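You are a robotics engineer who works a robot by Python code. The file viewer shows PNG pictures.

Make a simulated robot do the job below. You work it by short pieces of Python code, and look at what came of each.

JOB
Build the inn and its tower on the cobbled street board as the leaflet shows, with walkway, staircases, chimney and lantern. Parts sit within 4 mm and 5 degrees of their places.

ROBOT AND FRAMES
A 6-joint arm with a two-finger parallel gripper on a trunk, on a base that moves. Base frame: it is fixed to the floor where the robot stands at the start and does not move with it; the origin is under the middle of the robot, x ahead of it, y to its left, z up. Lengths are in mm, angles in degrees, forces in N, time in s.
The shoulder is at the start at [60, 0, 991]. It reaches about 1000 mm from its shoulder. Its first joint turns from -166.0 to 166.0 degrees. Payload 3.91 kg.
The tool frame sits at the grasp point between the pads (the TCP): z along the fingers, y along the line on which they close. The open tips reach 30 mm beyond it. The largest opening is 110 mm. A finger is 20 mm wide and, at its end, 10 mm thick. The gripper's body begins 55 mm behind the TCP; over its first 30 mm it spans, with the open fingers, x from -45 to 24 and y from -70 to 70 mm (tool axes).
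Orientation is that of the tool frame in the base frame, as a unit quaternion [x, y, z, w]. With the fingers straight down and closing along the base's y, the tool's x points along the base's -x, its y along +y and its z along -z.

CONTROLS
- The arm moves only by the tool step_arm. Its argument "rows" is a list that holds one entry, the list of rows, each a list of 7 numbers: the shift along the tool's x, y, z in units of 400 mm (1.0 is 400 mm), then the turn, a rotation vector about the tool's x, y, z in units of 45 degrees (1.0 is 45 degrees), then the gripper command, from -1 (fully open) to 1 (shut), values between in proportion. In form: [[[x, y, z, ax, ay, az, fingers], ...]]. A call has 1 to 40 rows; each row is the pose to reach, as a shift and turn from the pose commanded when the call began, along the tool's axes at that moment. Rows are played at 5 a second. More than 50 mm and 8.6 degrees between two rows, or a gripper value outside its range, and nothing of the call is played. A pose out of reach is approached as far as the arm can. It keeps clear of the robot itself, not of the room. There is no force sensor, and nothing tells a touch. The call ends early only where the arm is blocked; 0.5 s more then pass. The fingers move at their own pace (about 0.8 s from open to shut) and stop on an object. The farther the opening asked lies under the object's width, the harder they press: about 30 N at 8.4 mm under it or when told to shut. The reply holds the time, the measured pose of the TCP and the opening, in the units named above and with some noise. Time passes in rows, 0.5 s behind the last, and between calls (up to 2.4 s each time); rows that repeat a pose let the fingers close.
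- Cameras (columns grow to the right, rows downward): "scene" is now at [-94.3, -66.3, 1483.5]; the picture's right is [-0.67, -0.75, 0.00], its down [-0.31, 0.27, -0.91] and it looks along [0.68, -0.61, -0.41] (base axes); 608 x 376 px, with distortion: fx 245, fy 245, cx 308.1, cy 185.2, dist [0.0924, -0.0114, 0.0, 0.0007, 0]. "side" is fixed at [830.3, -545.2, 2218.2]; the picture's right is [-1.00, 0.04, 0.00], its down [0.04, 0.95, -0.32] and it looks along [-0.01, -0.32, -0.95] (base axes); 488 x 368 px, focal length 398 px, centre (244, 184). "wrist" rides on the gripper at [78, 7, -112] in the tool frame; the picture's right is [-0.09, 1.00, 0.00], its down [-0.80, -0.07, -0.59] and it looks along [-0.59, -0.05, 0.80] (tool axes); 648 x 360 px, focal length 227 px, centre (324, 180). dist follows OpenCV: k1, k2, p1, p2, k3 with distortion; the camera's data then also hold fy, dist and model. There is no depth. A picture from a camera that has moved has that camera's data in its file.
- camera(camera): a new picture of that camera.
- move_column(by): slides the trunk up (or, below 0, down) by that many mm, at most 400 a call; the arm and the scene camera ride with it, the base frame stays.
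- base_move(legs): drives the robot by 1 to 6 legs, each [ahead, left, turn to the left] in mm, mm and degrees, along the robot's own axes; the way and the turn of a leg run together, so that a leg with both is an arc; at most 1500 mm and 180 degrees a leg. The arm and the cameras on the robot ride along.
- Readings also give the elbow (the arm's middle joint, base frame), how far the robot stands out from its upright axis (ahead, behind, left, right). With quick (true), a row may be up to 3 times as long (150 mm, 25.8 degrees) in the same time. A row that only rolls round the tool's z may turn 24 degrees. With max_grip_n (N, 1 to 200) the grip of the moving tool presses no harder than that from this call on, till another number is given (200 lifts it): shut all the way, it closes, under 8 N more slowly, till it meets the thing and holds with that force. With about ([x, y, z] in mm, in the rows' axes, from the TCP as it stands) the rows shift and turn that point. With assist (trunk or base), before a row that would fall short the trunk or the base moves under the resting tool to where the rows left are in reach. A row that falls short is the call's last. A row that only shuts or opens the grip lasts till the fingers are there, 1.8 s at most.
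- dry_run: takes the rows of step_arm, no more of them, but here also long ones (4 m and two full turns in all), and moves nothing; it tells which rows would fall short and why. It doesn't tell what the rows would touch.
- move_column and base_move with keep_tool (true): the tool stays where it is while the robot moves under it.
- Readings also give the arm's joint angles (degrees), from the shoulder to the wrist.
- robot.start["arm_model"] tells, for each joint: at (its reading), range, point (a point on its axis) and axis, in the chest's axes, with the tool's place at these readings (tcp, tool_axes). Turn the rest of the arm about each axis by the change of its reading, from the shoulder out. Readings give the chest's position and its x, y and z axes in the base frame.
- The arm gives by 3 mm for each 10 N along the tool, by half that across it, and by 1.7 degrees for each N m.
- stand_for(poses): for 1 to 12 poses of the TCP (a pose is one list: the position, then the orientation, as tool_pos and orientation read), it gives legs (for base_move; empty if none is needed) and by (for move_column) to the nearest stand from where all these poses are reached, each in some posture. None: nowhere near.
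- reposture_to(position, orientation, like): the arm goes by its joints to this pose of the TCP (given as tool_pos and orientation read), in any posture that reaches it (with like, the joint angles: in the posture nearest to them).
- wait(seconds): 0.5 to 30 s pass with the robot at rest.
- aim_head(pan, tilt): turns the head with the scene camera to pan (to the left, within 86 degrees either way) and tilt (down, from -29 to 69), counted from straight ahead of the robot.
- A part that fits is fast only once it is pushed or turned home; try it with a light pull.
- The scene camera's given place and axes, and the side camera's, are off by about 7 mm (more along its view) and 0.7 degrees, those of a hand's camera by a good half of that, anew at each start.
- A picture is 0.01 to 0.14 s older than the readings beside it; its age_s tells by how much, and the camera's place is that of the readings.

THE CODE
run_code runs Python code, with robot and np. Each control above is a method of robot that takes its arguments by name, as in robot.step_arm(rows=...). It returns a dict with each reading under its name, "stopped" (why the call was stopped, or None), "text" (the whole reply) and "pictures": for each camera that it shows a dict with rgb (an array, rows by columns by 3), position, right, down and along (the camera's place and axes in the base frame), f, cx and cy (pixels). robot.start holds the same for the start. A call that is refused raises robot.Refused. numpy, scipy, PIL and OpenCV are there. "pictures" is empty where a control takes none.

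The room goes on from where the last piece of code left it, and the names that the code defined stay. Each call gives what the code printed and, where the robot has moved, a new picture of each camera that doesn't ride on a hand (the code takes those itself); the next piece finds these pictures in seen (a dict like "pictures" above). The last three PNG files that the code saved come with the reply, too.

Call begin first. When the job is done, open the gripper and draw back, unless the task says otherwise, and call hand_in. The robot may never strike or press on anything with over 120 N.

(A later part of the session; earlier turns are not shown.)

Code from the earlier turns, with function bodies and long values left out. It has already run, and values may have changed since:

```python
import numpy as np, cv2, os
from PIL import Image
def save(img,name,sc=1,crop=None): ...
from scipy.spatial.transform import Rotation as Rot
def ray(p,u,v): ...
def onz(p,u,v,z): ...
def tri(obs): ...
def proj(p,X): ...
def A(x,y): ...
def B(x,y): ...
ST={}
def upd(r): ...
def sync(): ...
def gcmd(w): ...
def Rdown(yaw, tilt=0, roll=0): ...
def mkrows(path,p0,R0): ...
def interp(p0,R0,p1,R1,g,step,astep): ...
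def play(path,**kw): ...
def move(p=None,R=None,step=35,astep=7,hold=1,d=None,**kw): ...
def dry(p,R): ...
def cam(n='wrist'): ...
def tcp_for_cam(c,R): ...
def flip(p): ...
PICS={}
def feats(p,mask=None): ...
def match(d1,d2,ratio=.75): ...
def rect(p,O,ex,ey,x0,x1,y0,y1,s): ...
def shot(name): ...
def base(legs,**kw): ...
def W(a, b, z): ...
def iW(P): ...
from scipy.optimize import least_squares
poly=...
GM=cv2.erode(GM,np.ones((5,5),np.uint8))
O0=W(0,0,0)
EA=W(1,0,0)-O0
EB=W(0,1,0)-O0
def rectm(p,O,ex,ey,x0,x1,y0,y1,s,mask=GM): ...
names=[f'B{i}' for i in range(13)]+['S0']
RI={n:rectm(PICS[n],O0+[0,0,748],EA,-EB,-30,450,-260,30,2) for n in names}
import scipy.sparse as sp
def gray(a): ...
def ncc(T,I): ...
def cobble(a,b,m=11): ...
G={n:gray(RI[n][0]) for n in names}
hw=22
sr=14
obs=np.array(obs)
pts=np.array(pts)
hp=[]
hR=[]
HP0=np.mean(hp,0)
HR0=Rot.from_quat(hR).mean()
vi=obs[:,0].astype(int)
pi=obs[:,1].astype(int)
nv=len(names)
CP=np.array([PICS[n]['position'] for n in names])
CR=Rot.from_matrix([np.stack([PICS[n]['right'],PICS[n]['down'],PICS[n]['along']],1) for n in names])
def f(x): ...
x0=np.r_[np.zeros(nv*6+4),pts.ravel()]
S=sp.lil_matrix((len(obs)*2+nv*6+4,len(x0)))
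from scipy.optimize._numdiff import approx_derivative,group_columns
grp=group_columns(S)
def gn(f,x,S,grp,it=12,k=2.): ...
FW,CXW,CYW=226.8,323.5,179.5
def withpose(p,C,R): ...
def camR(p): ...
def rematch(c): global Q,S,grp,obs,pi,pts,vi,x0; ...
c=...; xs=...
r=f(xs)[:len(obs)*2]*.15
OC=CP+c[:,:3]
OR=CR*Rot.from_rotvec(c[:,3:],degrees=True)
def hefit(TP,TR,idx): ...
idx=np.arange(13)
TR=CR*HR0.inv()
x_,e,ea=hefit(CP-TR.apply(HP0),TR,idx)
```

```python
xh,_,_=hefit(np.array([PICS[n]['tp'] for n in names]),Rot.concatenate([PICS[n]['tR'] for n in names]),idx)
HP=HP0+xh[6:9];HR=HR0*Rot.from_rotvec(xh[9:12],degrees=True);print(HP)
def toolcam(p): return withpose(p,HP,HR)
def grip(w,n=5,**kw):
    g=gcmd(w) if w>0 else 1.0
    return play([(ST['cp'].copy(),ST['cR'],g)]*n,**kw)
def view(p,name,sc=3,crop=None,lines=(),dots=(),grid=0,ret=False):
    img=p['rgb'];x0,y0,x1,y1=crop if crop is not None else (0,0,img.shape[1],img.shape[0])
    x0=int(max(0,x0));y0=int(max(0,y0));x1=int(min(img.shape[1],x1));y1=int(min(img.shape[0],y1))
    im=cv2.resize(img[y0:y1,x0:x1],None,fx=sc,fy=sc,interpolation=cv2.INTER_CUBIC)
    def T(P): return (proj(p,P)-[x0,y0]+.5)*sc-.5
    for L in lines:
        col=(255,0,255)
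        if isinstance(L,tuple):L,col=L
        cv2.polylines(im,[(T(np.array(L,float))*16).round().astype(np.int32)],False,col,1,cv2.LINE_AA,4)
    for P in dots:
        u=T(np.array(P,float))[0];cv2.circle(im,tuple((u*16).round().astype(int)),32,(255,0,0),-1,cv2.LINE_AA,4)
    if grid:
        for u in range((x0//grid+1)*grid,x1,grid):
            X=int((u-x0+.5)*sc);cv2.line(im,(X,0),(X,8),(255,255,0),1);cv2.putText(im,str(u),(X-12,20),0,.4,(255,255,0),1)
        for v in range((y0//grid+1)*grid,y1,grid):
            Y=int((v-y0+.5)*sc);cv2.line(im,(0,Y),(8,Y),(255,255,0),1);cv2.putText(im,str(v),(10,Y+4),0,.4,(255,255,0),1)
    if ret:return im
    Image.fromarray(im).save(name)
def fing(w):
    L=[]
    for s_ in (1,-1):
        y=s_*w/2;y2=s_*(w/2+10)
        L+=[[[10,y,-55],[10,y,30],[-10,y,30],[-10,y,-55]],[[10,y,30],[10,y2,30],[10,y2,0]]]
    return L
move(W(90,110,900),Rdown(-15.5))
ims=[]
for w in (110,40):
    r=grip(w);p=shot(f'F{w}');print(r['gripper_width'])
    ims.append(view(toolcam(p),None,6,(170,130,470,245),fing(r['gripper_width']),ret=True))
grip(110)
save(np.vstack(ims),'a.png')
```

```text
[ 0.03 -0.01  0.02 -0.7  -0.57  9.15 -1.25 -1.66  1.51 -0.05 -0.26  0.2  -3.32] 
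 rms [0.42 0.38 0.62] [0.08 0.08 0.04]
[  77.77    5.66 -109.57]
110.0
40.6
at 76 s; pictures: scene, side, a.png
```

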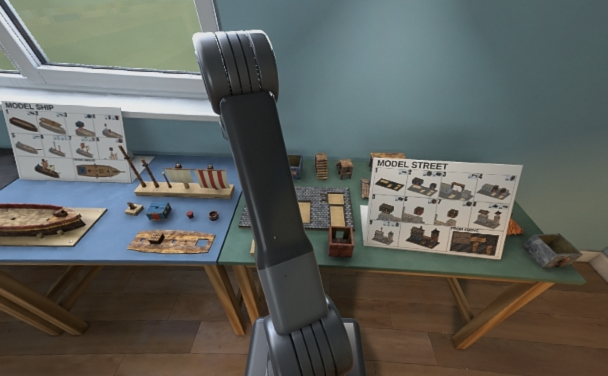

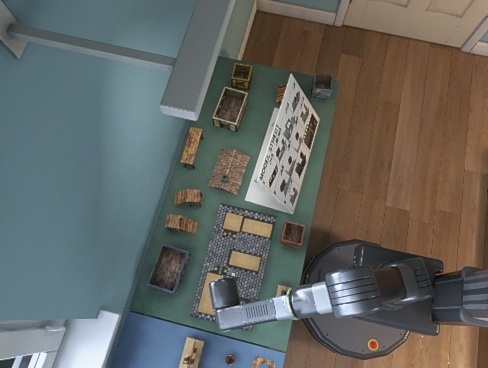

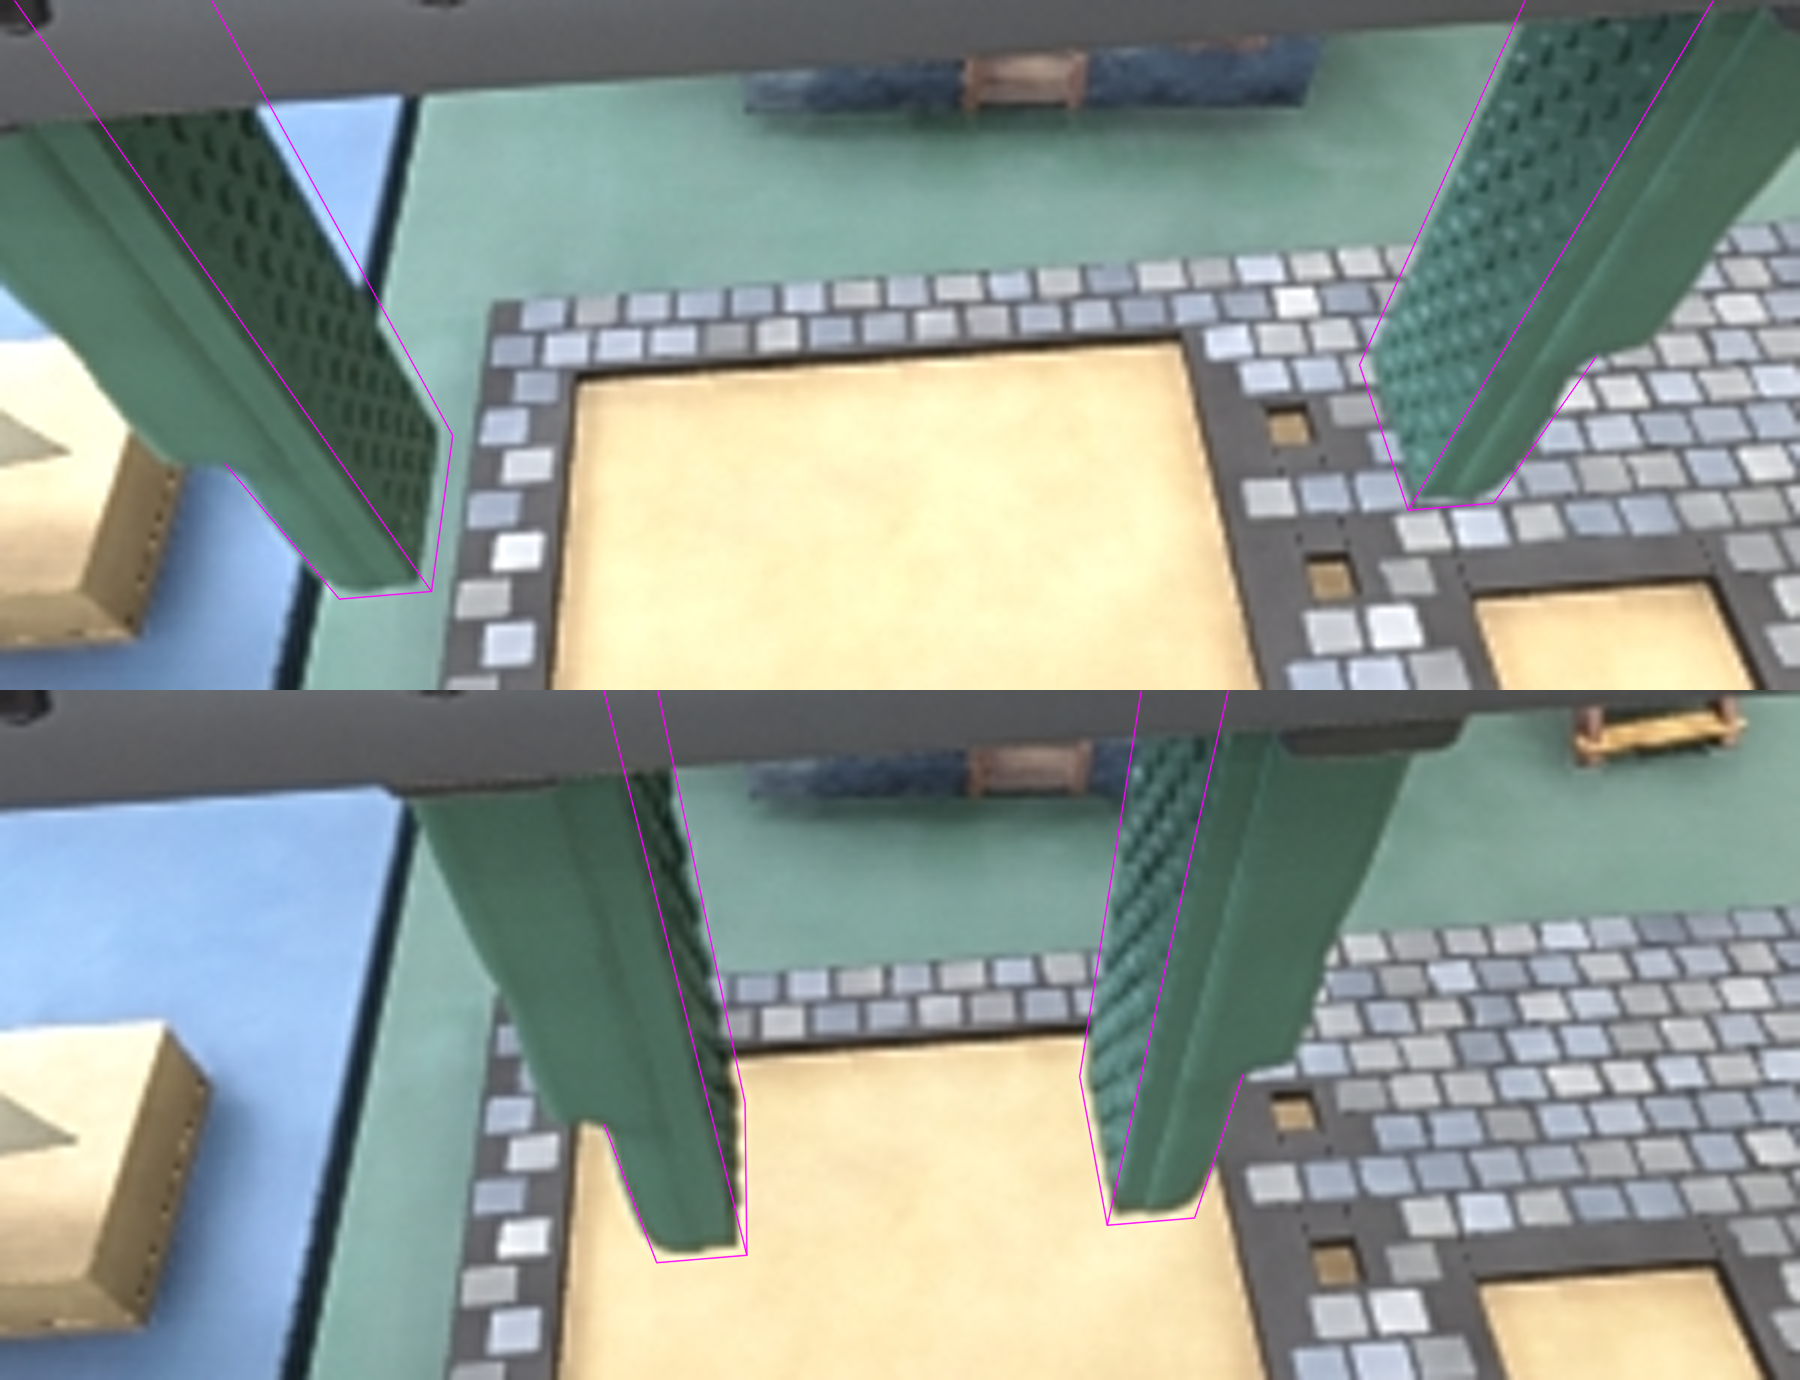

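```python
Rw=Rot.from_rotvec([0,0,xh[2]],degrees=True);cc=W(200,100,748)
OC2=Rw.apply((OC-cc)*(1+xh[12]/100))+cc+xh[3:6];OR2=Rw*OR;ZB=748+xh[5];print(ZB)
for i,n in enumerate(names): Q[n]=withpose(PICS[n],OC2[i],OR2[i])
def mosaic(O,ea,eb,ns,x0,x1,y0,y1,s,pw=6):
    acc=0;ws=0
    gx,gy=np.meshgrid(np.arange(x0,x1,1/s),np.arange(y0,y1,1/s));P=O+gx[...,None]*ea-gy[...,None]*eb
    for n in ns:
        im,m=rectm(Q[n],O,ea,-eb,x0,x1,y0,y1,s);d=np.linalg.norm(P-Q[n]['position'],axis=2)
        w=np.minimum(cv2.distanceTransform(m,cv2.DIST_L2,3)/(8*s),1)*(250/d)**pw
        acc=acc+im*w[...,None];ws=ws+w
    return (acc/(ws[...,None]+1e-9)).clip(0,255).astype(np.uint8)
M=mosaic(O0+[0,0,ZB],EA,EB,names,-20,440,-250,20,4);save(M,'a.png')
```

```text
757.1543154179038
at 76 s; pictures: a.png
```

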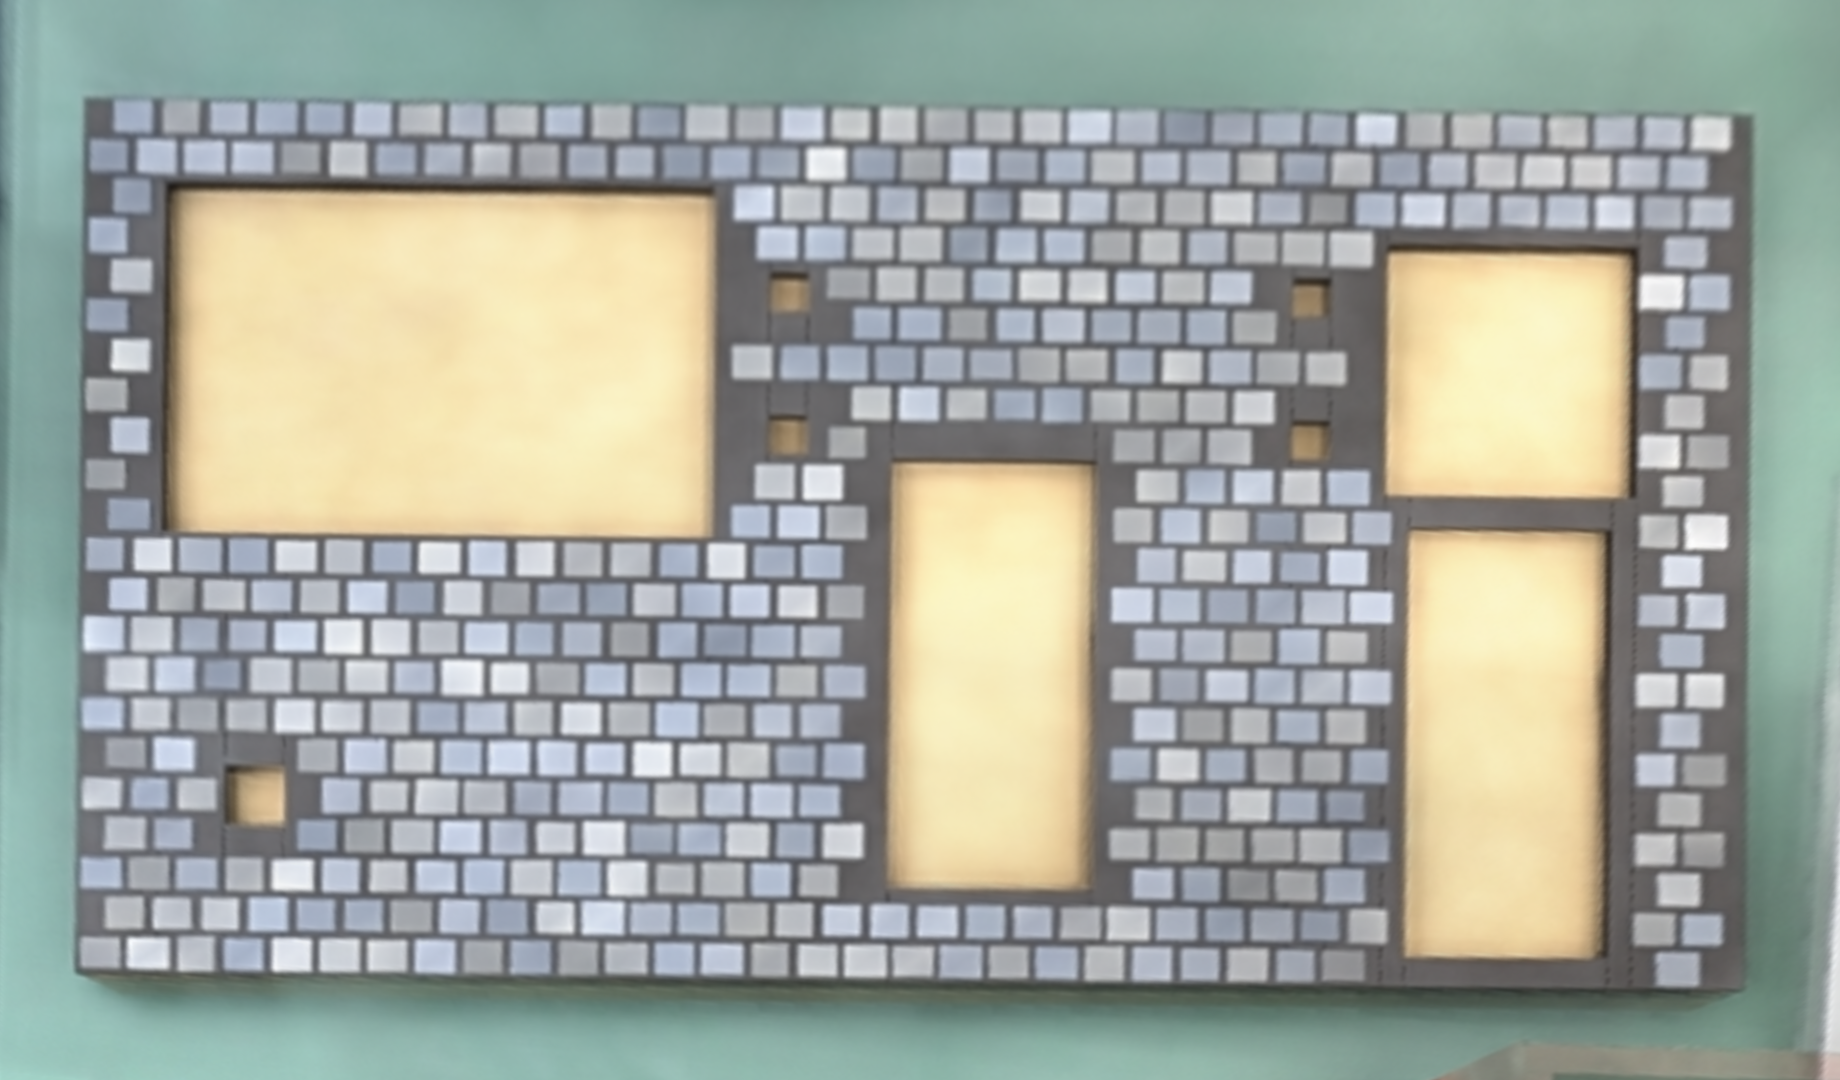

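```python
# rescale about mean camera position
k=1.0037;cm=OC2[:13].mean(0)
Ob=cm+(W(-1.0,7.25,ZB)-cm)*k;OC3=cm+(OC2-cm)*k;ZB2=Ob[2]
for i,n in enumerate(names): Q[n]=withpose(PICS[n],OC3[i],OR2[i])
HB=-16.14
RB=Rot.from_euler('z',HB-90,degrees=True)   # board axes (a right, b inward, z up) in base frame
def Bw(a,b=None,z=None):
    v=np.array(a,float) if b is None else np.array([a,b,z],float)
    return Ob+RB.apply(v)
def wB(P): return RB.inv().apply(np.array(P,float)-Ob)
def inB(p): return withpose(p,wB(p['position']),RB.inv()*camR(p))
for n in names: Q[n]=inB(Q[n])
EX,EY,EZ=np.eye(3);Z0=np.zeros(3)
M=mosaic(Z0,EX,EY,names,-10,430,-230,10,4)
Mg=M.copy()
for a in range(0,430,10):
    X=(a+10)*4;cv2.line(Mg,(X,0),(X,12),(255,0,0),1);cv2.putText(Mg,str(a),(X-10,24),0,.35,(255,0,0),1)
for b in range(0,230,10):
    Y=(230-b)*4;cv2.line(Mg,(0,Y),(10,Y),(255,0,0),1);cv2.putText(Mg,str(b),(12,Y+4),0,.35,(255,0,0),1)
save(Mg,'a.png');print(Ob)
print(np.array([Q[n]['position'] for n in names]))
```

```text
[ 813.25 -495.31  756.22]
[[195.1  -22.32 331.54]
 [ 75.04 -25.8  250.61]
 [ 73.6   85.46 221.84]
 [195.24  87.87 222.18]
 [294.65  89.42 221.74]
 [296.49 -13.45 250.82]
 [197.04 -90.34 228.74]
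 [194.61 160.04 274.65]
 [197.7   81.63 253.01]
 [ 96.63  88.44 251.12]
 [ 44.55 104.92 251.34]
 [224.88  67.63 269.88]
 [168.47  66.46 267.02]
 [240.1  -45.21 486.05]]
at 76 s; pictures: a.png
```

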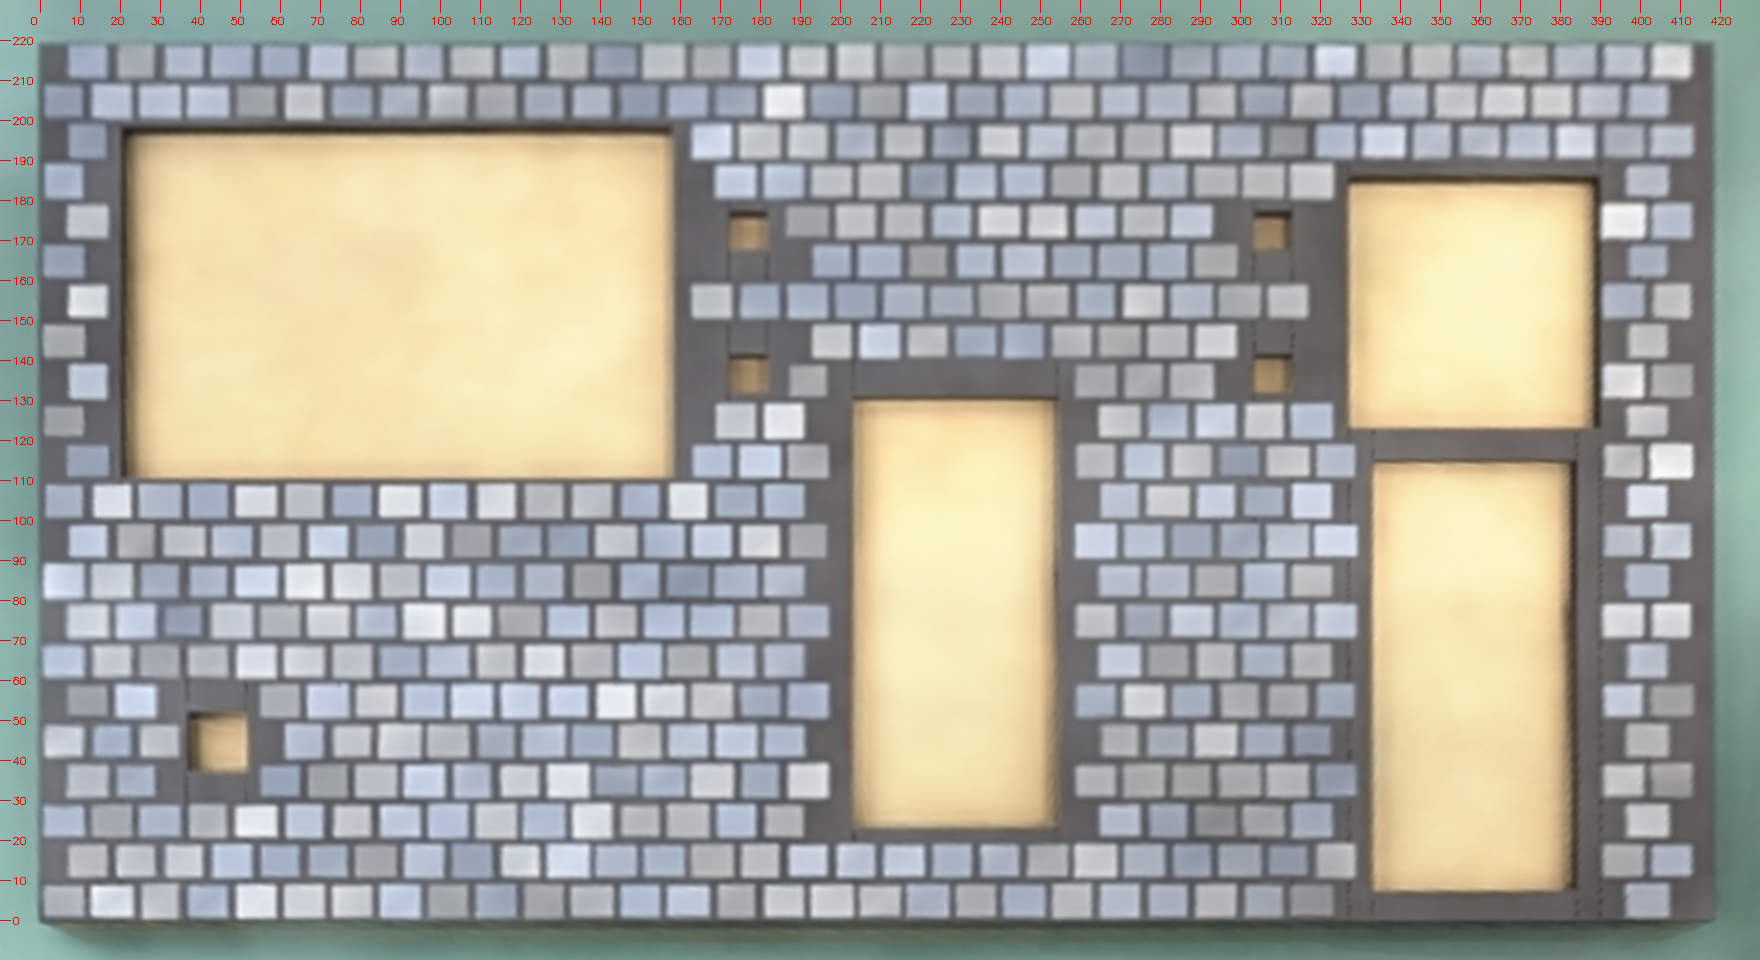

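```python
PK=dict(inn=(20.3,158.7,110.3,198.5),tower=(327,390,123,186.2),s1=(203.3,254.4,23.2,131.3),s2=(333.2,384.3,7.3,115.4),lan=(37,52,37,52),
 w1=(172,182,167.5,177.4),w2=(172,182,131.5,141.4),w3=(303.2,313.2,167.5,177.4),w4=(303.2,313.2,131.5,141.4))
MS=2;MG=gray(mosaic(Z0,EX,EY,names,-20,440,-240,20,MS))
def cob2(a,b,m):
    if not(m-1<a<419-m and m-1<b<220-m):return False
    return not any(a0-m<a<a1+m and b0-m<b<b1+m for a0,a1,b0,b1 in PK.values())
GP=[(a,b) for a in np.arange(8,420,7) for b in np.arange(8,220,7) if cob2(a,b,7)]
def gmask(w):
    m=np.full((360,648),255,np.uint8)
    body=np.array([(80,0),(250,200),(290,228),(272,248),(312,315),(310,340),(355,392),(378,392),(1243,340),(1280,285),(1322,212),(1316,185),(1305,170),(1445,0)])/2.5
    cv2.fillPoly(m,[body.round().astype(np.int32)],0);tc=toolcam(PICS['F110'])
    for s_ in (1,-1):
        P=[[x,s_*(w/2+y),z] for x in(-11,11) for y,z in((0,30),(10,30),(17,0),(20,-55),(0,-55))]
        cv2.fillConvexPoly(m,cv2.convexHull(proj(tc,np.array(P,float)).round().astype(np.int32)),0)
    m=cv2.erode(m,np.ones((3,3),np.uint8));m[:1]=0;m[-1:]=0;m[:,:1]=0;m[:,-1:]=0;return m
def prior(p): return withpose(p,wB(p['tp']+p['tR'].apply(HP)),RB.inv()*p['tR']*HR)
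def localize(p,verbose=True,sr0=10):
    q0=prior(p);q=q0;mk=gmask(p['w']);C0=q0['position'];R0=camR(q0);x=np.zeros(6)
    for it,(hw,sr) in enumerate([(20,sr0),(16,4),(14,3)]):
        im,m=rectm(q,Z0,EX,-EY,-20,440,-240,20,MS,mk);g=gray(im);P=[];U=[];D=[]
        for a,b in GP:
            X=int((a+20)*MS);Y=int((240-b)*MS)
            if m[Y-hw:Y+hw+1,X-hw:X+hw+1].min()==0:continue
            r=ncc(MG[Y-hw:Y+hw+1,X-hw:X+hw+1],g[Y-hw-sr:Y+hw+sr+1,X-hw-sr:X+hw+sr+1])
            if r and r[2]>.8:P.append([a,b,0]);U.append([a+r[0]/MS,b-r[1]/MS,0]);D.append(r[:2])
        if len(P)<8:
            if verbose:print('  loc fail',len(P))
            q0['ok']=False;return q0
        P=np.array(P,float);U=np.array(U);D=np.array(D)
        if it==0:
            kp=np.linalg.norm(D-np.median(D,0),axis=1)<5;P=P[kp];U=U[kp]
        uv=proj(q,U)
        def mk_(x):return withpose(p,C0+x[:3],Rot.from_rotvec(x[3:],degrees=True)*R0)
        def g_(x):return np.r_[((proj(mk_(x),P)-uv)/.3).ravel(),x[:3]/3,x[3:]/.2]
        x=least_squares(g_,x,loss='soft_l1').x;q=mk_(x)
    e=np.abs(proj(q,P)-uv);q['ok']=True;q['dx']=x
    if verbose:print('  loc n',len(P),'px',round(float(np.median(e)),3),'shift',x)
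    return q
def tcpB(q):
    R=camR(q)*HR.inv();return q['position']-R.apply(HP),R
def RBd(yaw=0,tilt=0,roll=0): return Rdown(HB+yaw,tilt,roll)
def eul(R):  # tool orientation in board frame -> yaw, tilt, roll
    e=((RB*R)*Rot.from_quat([0,1,0,0]).inv()).as_euler('ZXY',degrees=True);return np.array([(e[0]-HB+180)%360-180,-e[2],e[1]])
def look(name,verbose=True,**kw):
    p=shot(name);q=localize(p,verbose,**kw);Q[name]=q;t,R=tcpB(q);q['tb']=t;q['Rb']=R
    if verbose:print(name,'tcp',t,eul(R),'w',p['w'])
    return q
def mv(a,b,z,yaw=0,tilt=0,roll=0,**kw): return move(Bw(a,b,z),RBd(yaw,tilt,roll),**kw)
q=localize(PICS['F110']);q=localize(PICS['F40'])
for v in [(100,270,200,0,0),(110,330,150,0,-10),(270,290,170,0,0),(300,330,150,0,-10)]:
    print(v,dry(Bw(*v[:3]),RBd(*v[3:])))
print(wB([282.6,-609.6,0]))
```

```text
loc n 673 px 0.038 shift [-0.28 -0.5  -0.3  -0.04 -0.08 -0.04]
  loc n 764 px 0.037 shift [-0.28 -0.63 -0.43  0.05 -0.06 -0.04]
(100, 270, 200, 0, 0) every row is in reach
(110, 330, 150, 0, -10) would fall short: row 1 (row 1: joint 3 at its end (1 is at the shoulder); short by 15.0 mm and 1.0 degrees; no clear posture reaches the last pose from here; it does with the base 100.0 mm ahead and 0.0 to the left; it does with the tool turned by [14.0, -26.0, -4.0] degrees about the base axes; with assist the robot looks for a place from which the rows are in reach)
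(270, 290, 170, 0, 0) every row is in reach
(300, 330, 150, 0, -10) would fall short: row 1 (row 1: joint 3 at its end (1 is at the shoulder); short by 5.0 mm and 0.0 degrees; the last pose is in reach with the trunk moved by 50.0 mm; with assist the robot looks for a place from which the rows are in reach)
[ 257.3  -477.96 -756.22]
at 76 s; pictures: scene, side
```

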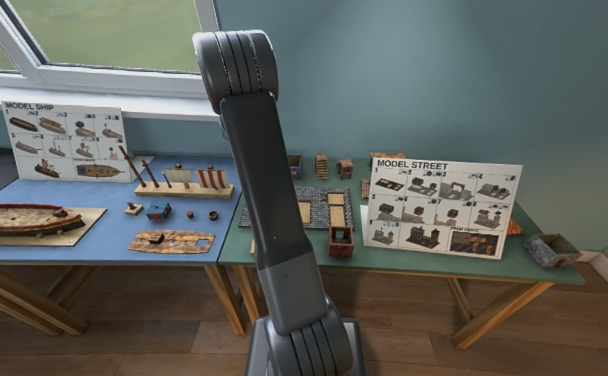

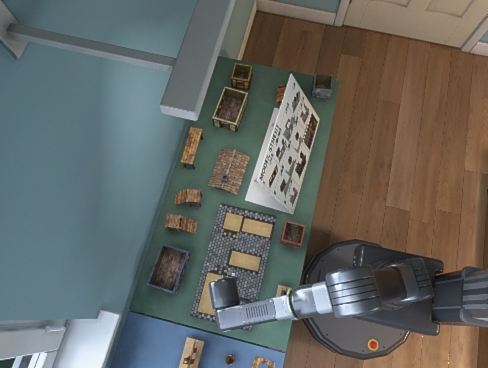

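```python
mv(200,150,220)
base([[85,0,-0.9]])
for n,v in [('I0',(110,290,200,0,0)),('I1',(125,350,170,0,-15)),('I2',(30,300,130,-25,0)),('I3',(220,300,150,25,0))]:
    d=dry(Bw(*v[:3]),RBd(*v[3:]))
    if 'every' not in d: print(n,d);continue
    mv(*v);look(n)
view(Q['I0'],'a.png',2.5,grid=20);view(Q['I1'],'b.png',2.5,grid=20);view(Q['I3'],'c.png',2.5,grid=20)
```

```text
base [360.7, -634.4, -15.8] None [979.8, -761.9, 975.8]
  loc n 98 px 0.034 shift [-0.51 -0.98  0.07 -0.   -0.2   0.08]
I0 tcp [108.8  291.31 200.67] [-0.22  0.13 -0.29] w 109.5
  loc n 33 px 0.04 shift [-0.34 -0.01  0.71 -0.01 -0.02 -0.05]
I1 tcp [124.95 351.16 171.09] [  0.21 -14.74  -0.1 ] w 109.5
  loc n 281 px 0.044 shift [-0.22 -0.02  0.33 -0.04 -0.03  0.01]
I2 tcp [ 29.74 302.3  131.28] [-25.18   0.12  -0.11] w 109.5
  loc n 38 px 0.034 shift [-0.16  0.74 -0.09 -0.03  0.03  0.05]
I3 tcp [221.54 302.15 150.07] [25.14  0.21  0.02] w 109.5
at 86 s; pictures: scene, side, a.png, b.png, c.png
```

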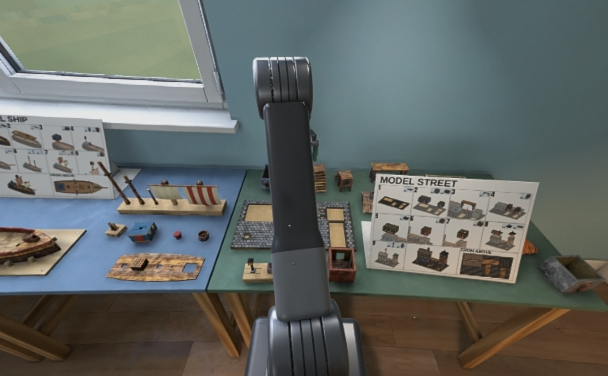

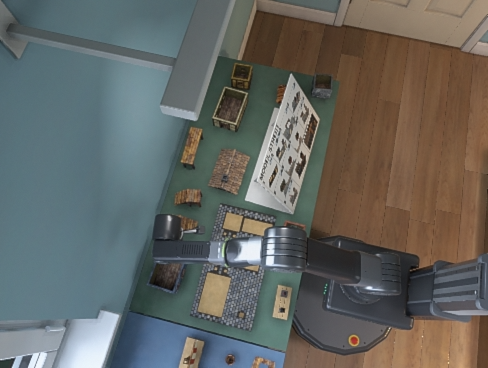

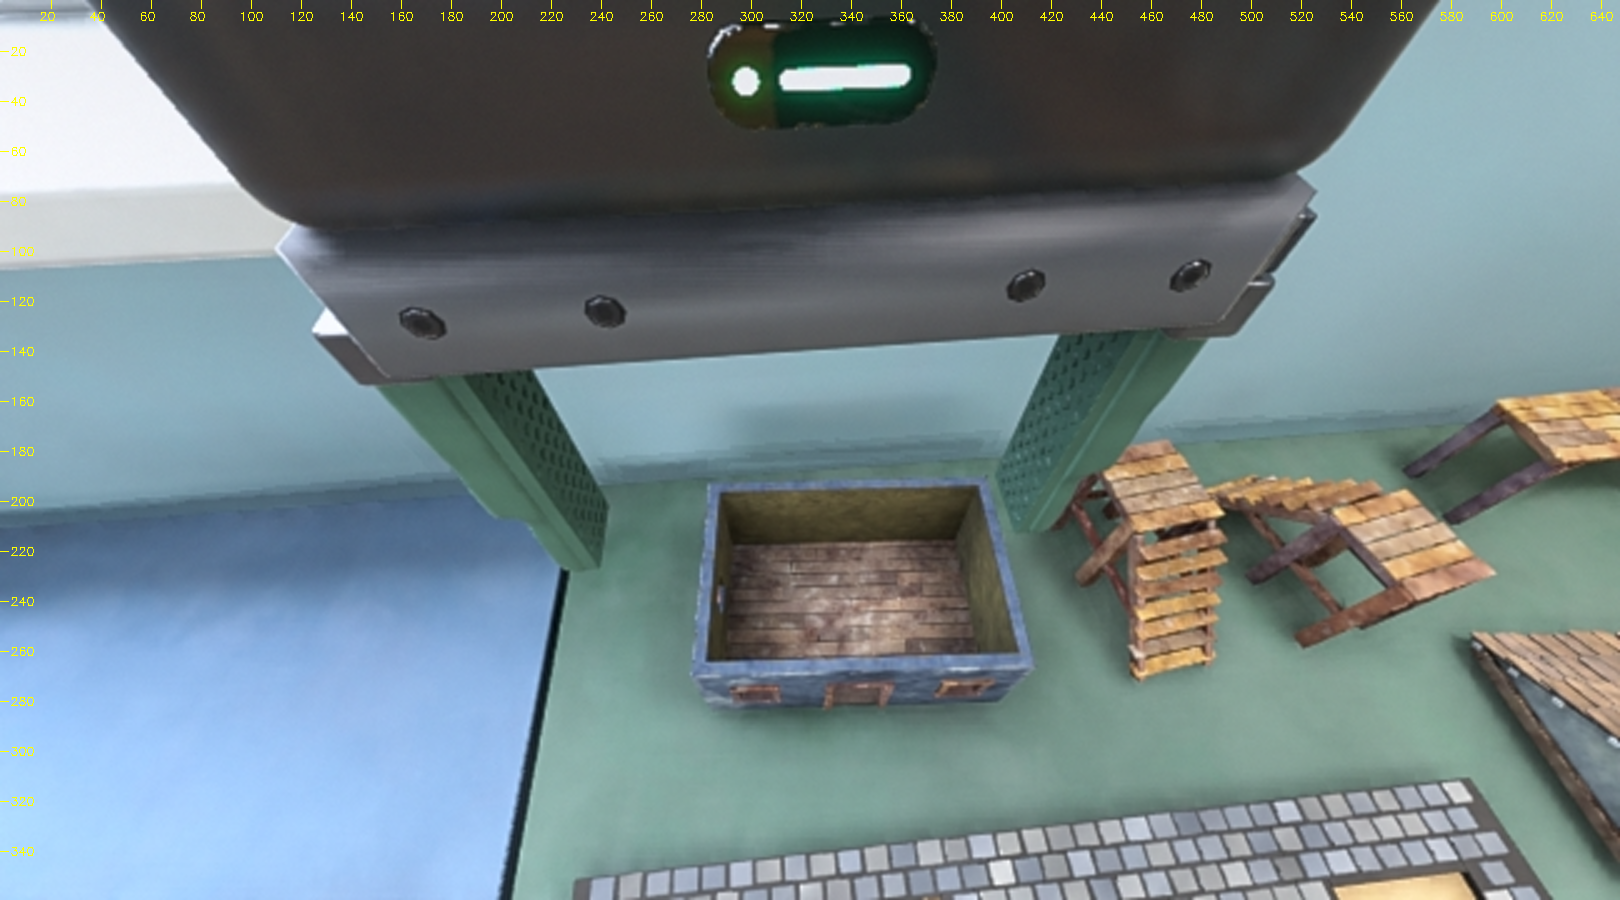

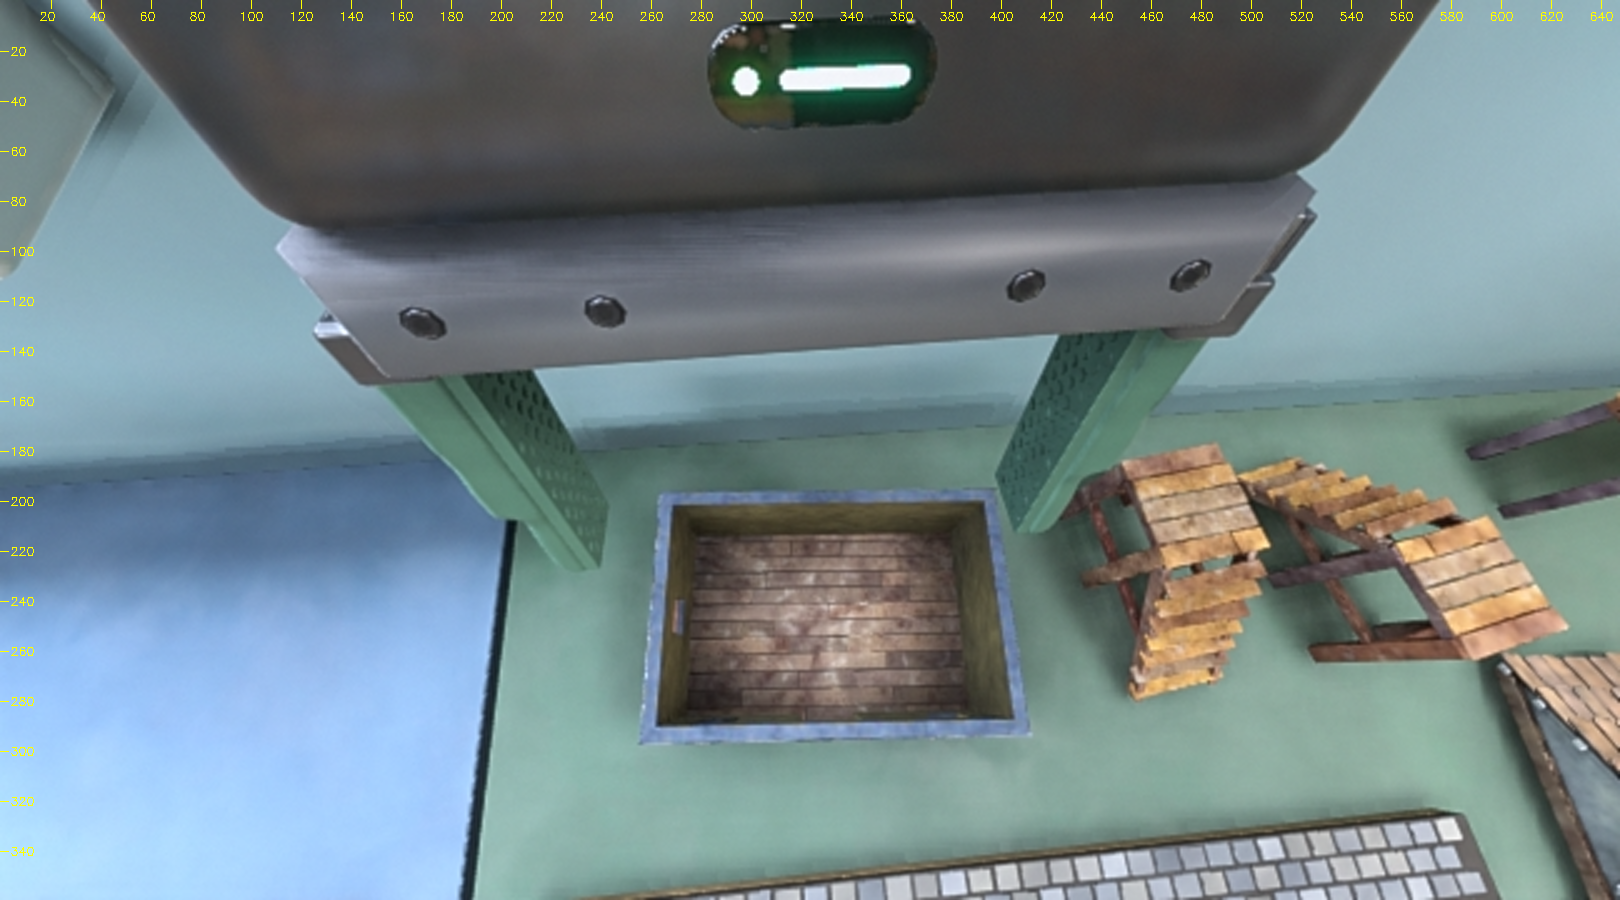

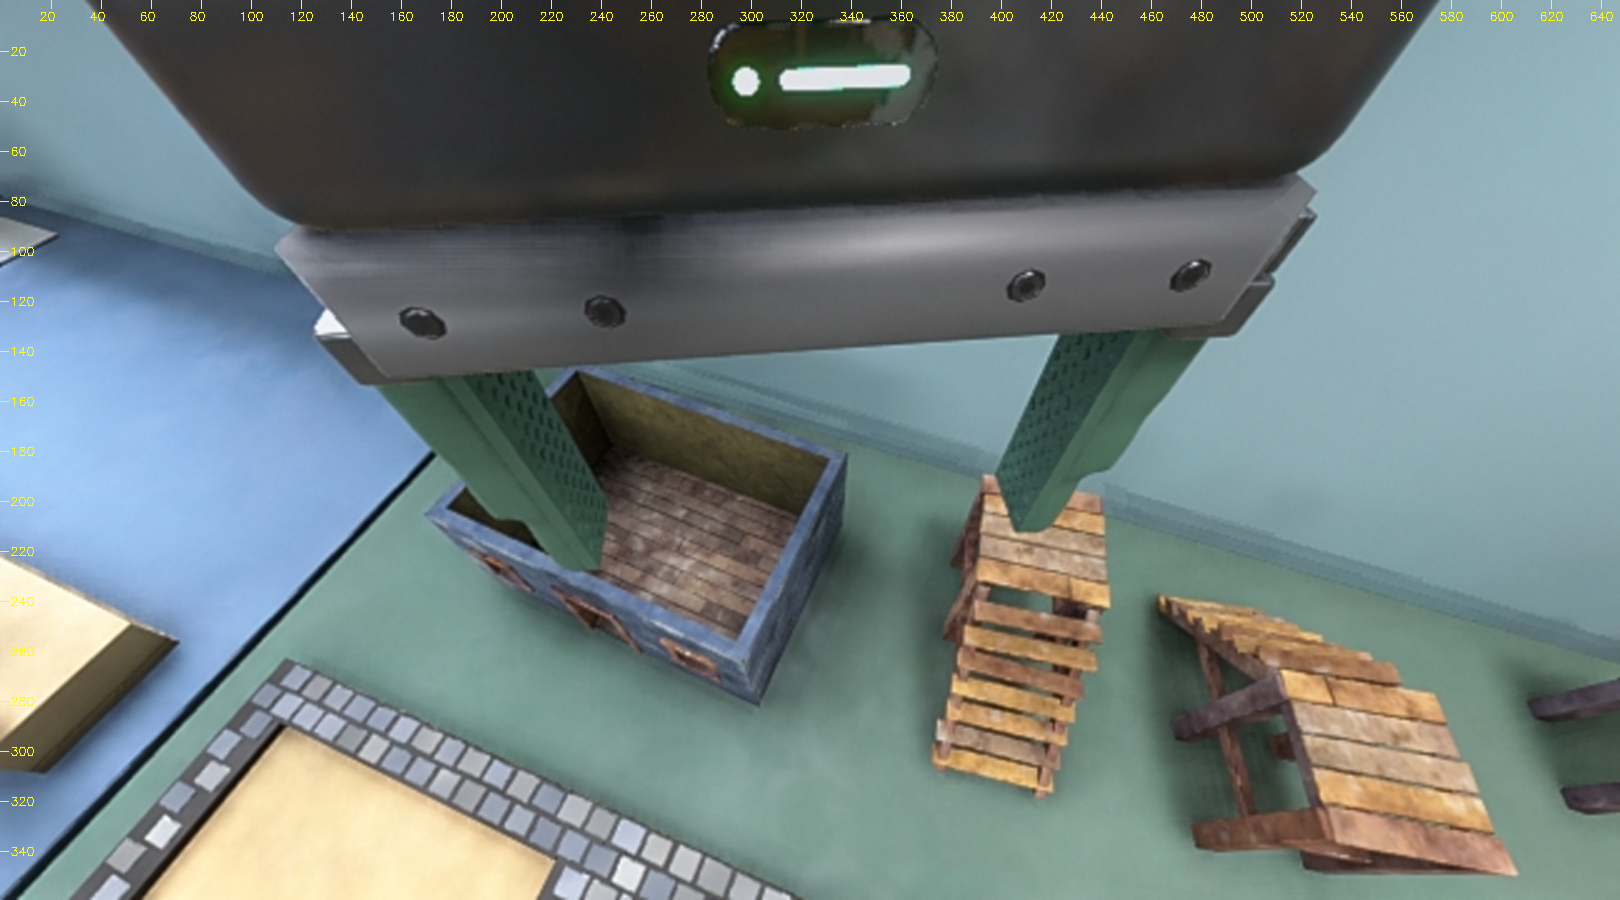

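```python
def px(n,x,y,sc=2.5,o=(0,0)): return (Q[n],(x+.5)/sc-.5+o[0],(y+.5)/sc-.5+o[1])
def T3(*a,sc=2.5):
    X,e=tri([px(*k,sc=sc) if len(k)==3 else px(*k) for k in a]);print(X,e);return X
FL=T3(('I0',709,484),('I1',660,494));FR=T3(('I0',991,478),('I1',996,489),('I3',848,454));NR=T3(('I0',1034,667),('I1',1031,736),('I3',748,663));NL=T3(('I0',692,675),('I1',639,744),('I3',426,514))
T3(('I0',999,701),('I3',758,706))
print(np.linalg.norm(FL-FR),np.linalg.norm(NL-NR),np.linalg.norm(FL-NL),np.linalg.norm(FR-NR))
# stairs 1 platform
T3(('I1',1121,465),('I3',982,476),('I0',1103,455));T3(('I1',1269,546),('I3',1109,603),('I0',1223,514));T3(('I1',1161,561),('I3',977,578),('I0',1134,530))
T3(('I1',1135,699),('I3',940,770),('I0',1139,680))
print('table far edge',onz(*px('I1',800,438),-12),onz(*px('I1',1400,398),-12))
```

```text
[ 63.93 383.11  55.69] [0.1, 0.1]
[213.78 373.2   56.53] [1.0, 0.7, 0.3]
[207.29 275.5   53.55] [0.6, 0.9, 1.0]
[ 57.77 285.17  55.44] [0.1, 0.5, 0.4]
[207.11 274.85  -6.18] [0.1, 0.1]
150.18351182312495 149.84638584114907 98.14015492169683 97.96030302859151
[271.22 377.09  63.77] [3.0, 0.9, 3.6]
[323.48 338.42  60.47] [0.1, 0.5, 0.4]
[278.26 335.99  54.8 ] [0.6, 0.7, 0.2]
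[287.57 279.01 -11.63] [0.3, 0.2, 0.3]
table far edge [130.17 433.68 -12.  ] [504.29 432.67 -12.  ]
at 86 s; pictures: none, as the robot has not moved
```

```python
from scipy.ndimage import map_coordinates
def Tf(x,y,z,yaw,P,rx=0,ry=0):
    return Rot.from_euler('xyz',[rx,ry,yaw],degrees=True).apply(np.array(P,float))+[x,y,z]
def rectP(L,Wd,z=0,c=(0,0)): return np.array([[-L/2,-Wd/2,z],[L/2,-Wd/2,z],[L/2,Wd/2,z],[-L/2,Wd/2,z],[-L/2,-Wd/2,z]],float)+[c[0],c[1],0]
def segs(polys): return np.array([[P[i],P[i+1]] for P in polys for i in range(len(P)-1)])
def edgefit(model,x0,views,sig=None,ranges=(4,2.5,1.5,1.2),ns=24,vis=None,verbose=True,thr=6):
    x0=np.array(x0,float);x=x0.copy();sig=np.full(len(x),10.) if sig is None else np.array(sig,float)
    ts=np.linspace(.06,.94,ns)
    def pts(x):
        S=segs(model(x));return S[:,None,0]*(1-ts)[None,:,None]+S[:,None,1]*ts[None,:,None]
    ims=[cv2.GaussianBlur(q['rgb'].astype(np.float32),(0,0),.5) for q in views];mks=[gmask(q['w']) if 'w' in q else np.full(q['rgb'].shape[:2],255,np.uint8) for q in views]
    for rg in ranges:
        P=pts(x);nS=len(P);O=[]
        for vi_,(q,im,mk) in enumerate(zip(views,ims,mks)):
            uv=proj(q,P.reshape(-1,3)).reshape(nS,ns,2);d=uv[:,-1]-uv[:,0];d/=np.linalg.norm(d,axis=1,keepdims=True)+1e-9
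            nn=np.repeat(np.c_[-d[:,1],d[:,0]],ns,0);uv=uv.reshape(-1,2)
            s_=np.arange(-rg-.5,rg+.51,.1);S=uv[:,None]+nn[:,None]*s_[None,:,None]
            col=np.stack([map_coordinates(im[...,c],[S[...,1],S[...,0]],order=3,mode='nearest') for c in range(3)],-1)
            ok=map_coordinates(mk,[S[...,1],S[...,0]],order=0,cval=0).min(1)>0
            if vis is not None: ok&=np.repeat(vis(x,q),ns)
            g=np.linalg.norm(col[:,10:]-col[:,:-10],axis=2);k=g.argmax(1);gm=g.max(1);ok&=(k>0)&(k<g.shape[1]-1)&(gm>thr)
            tgt=uv+nn*s_[5:-5][k][:,None];O.append((q,np.where(ok)[0],tgt[ok],nn[ok],np.minimum(gm[ok]/30,1)))
        def res(x):
            P=pts(x).reshape(-1,3)
            return np.concatenate([((proj(q,P[i])-t)*n).sum(1)*w/.3 if len(i) else [] for q,i,t,n,w in O]+[(x-x0)/sig])
        s1=least_squares(res,x,loss='cauchy');x=s1.x
    if verbose:print('fit',x,'n',[len(o[1]) for o in O],'med px',round(float(np.median(np.abs(s1.fun[:-len(x)]))*.3),2))
    return x
def overlay(polys,views,name,pad=14,size=600,ncol=3):
    ims=[]
    for q in views:
        uv=proj(q,np.vstack(polys));lo=uv.min(0)-pad;hi=uv.max(0)+pad
        H_,W_=q['rgb'].shape[:2];lo=np.maximum(lo,0).astype(int);hi=np.minimum(hi,[W_,H_]).astype(int)
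        sc=size/max(hi-lo);sc=max(1,np.floor(sc*2)/2);hi=lo+((hi-lo)//2)*2
        im=view(q,None,sc,(*lo,*hi),[np.array(P) for P in polys],ret=True,grid=10);t=np.zeros((size,size,3),np.uint8);t[:im.shape[0],:im.shape[1]]=im[:size,:size]
        cv2.putText(t,f"{q.get('name')} o={lo[0]},{lo[1]} s={sc}",(5,size-8),0,.5,(255,255,255),1);ims.append(t);print(q.get('name'),'origin',lo,'scale',sc)
    while len(ims)%ncol and len(ims)>ncol:ims.append(np.zeros_like(ims[0]))
    save(np.vstack([np.hstack(ims[i:i+ncol]) for i in range(0,len(ims),ncol)]),name)
def rim(x): return [Tf(*x[:4],rectP(x[4],x[5])),Tf(*x[:4],rectP(x[6],x[7]))]
vs=[Q[n] for n in('I0','I1','I2','I3')]
xinn=edgefit(rim,[135.7,329.2,55.5,-3.7,150,98,138,86],vs);overlay(rim(xinn),vs,'a.png',size=800,ncol=2)
```

```text
fit [135.12 329.58  55.98  -3.72 149.01  98.83 137.81  87.75] n [177, 187, 68, 111] med px 0.18
I0 origin [262 176] scale 4.5
I1 origin [241 181] scale 4.0
I2 origin [298 104] scale 4.0
I3 origin [155 129] scale 4.0
at 86 s; pictures: a.png
```

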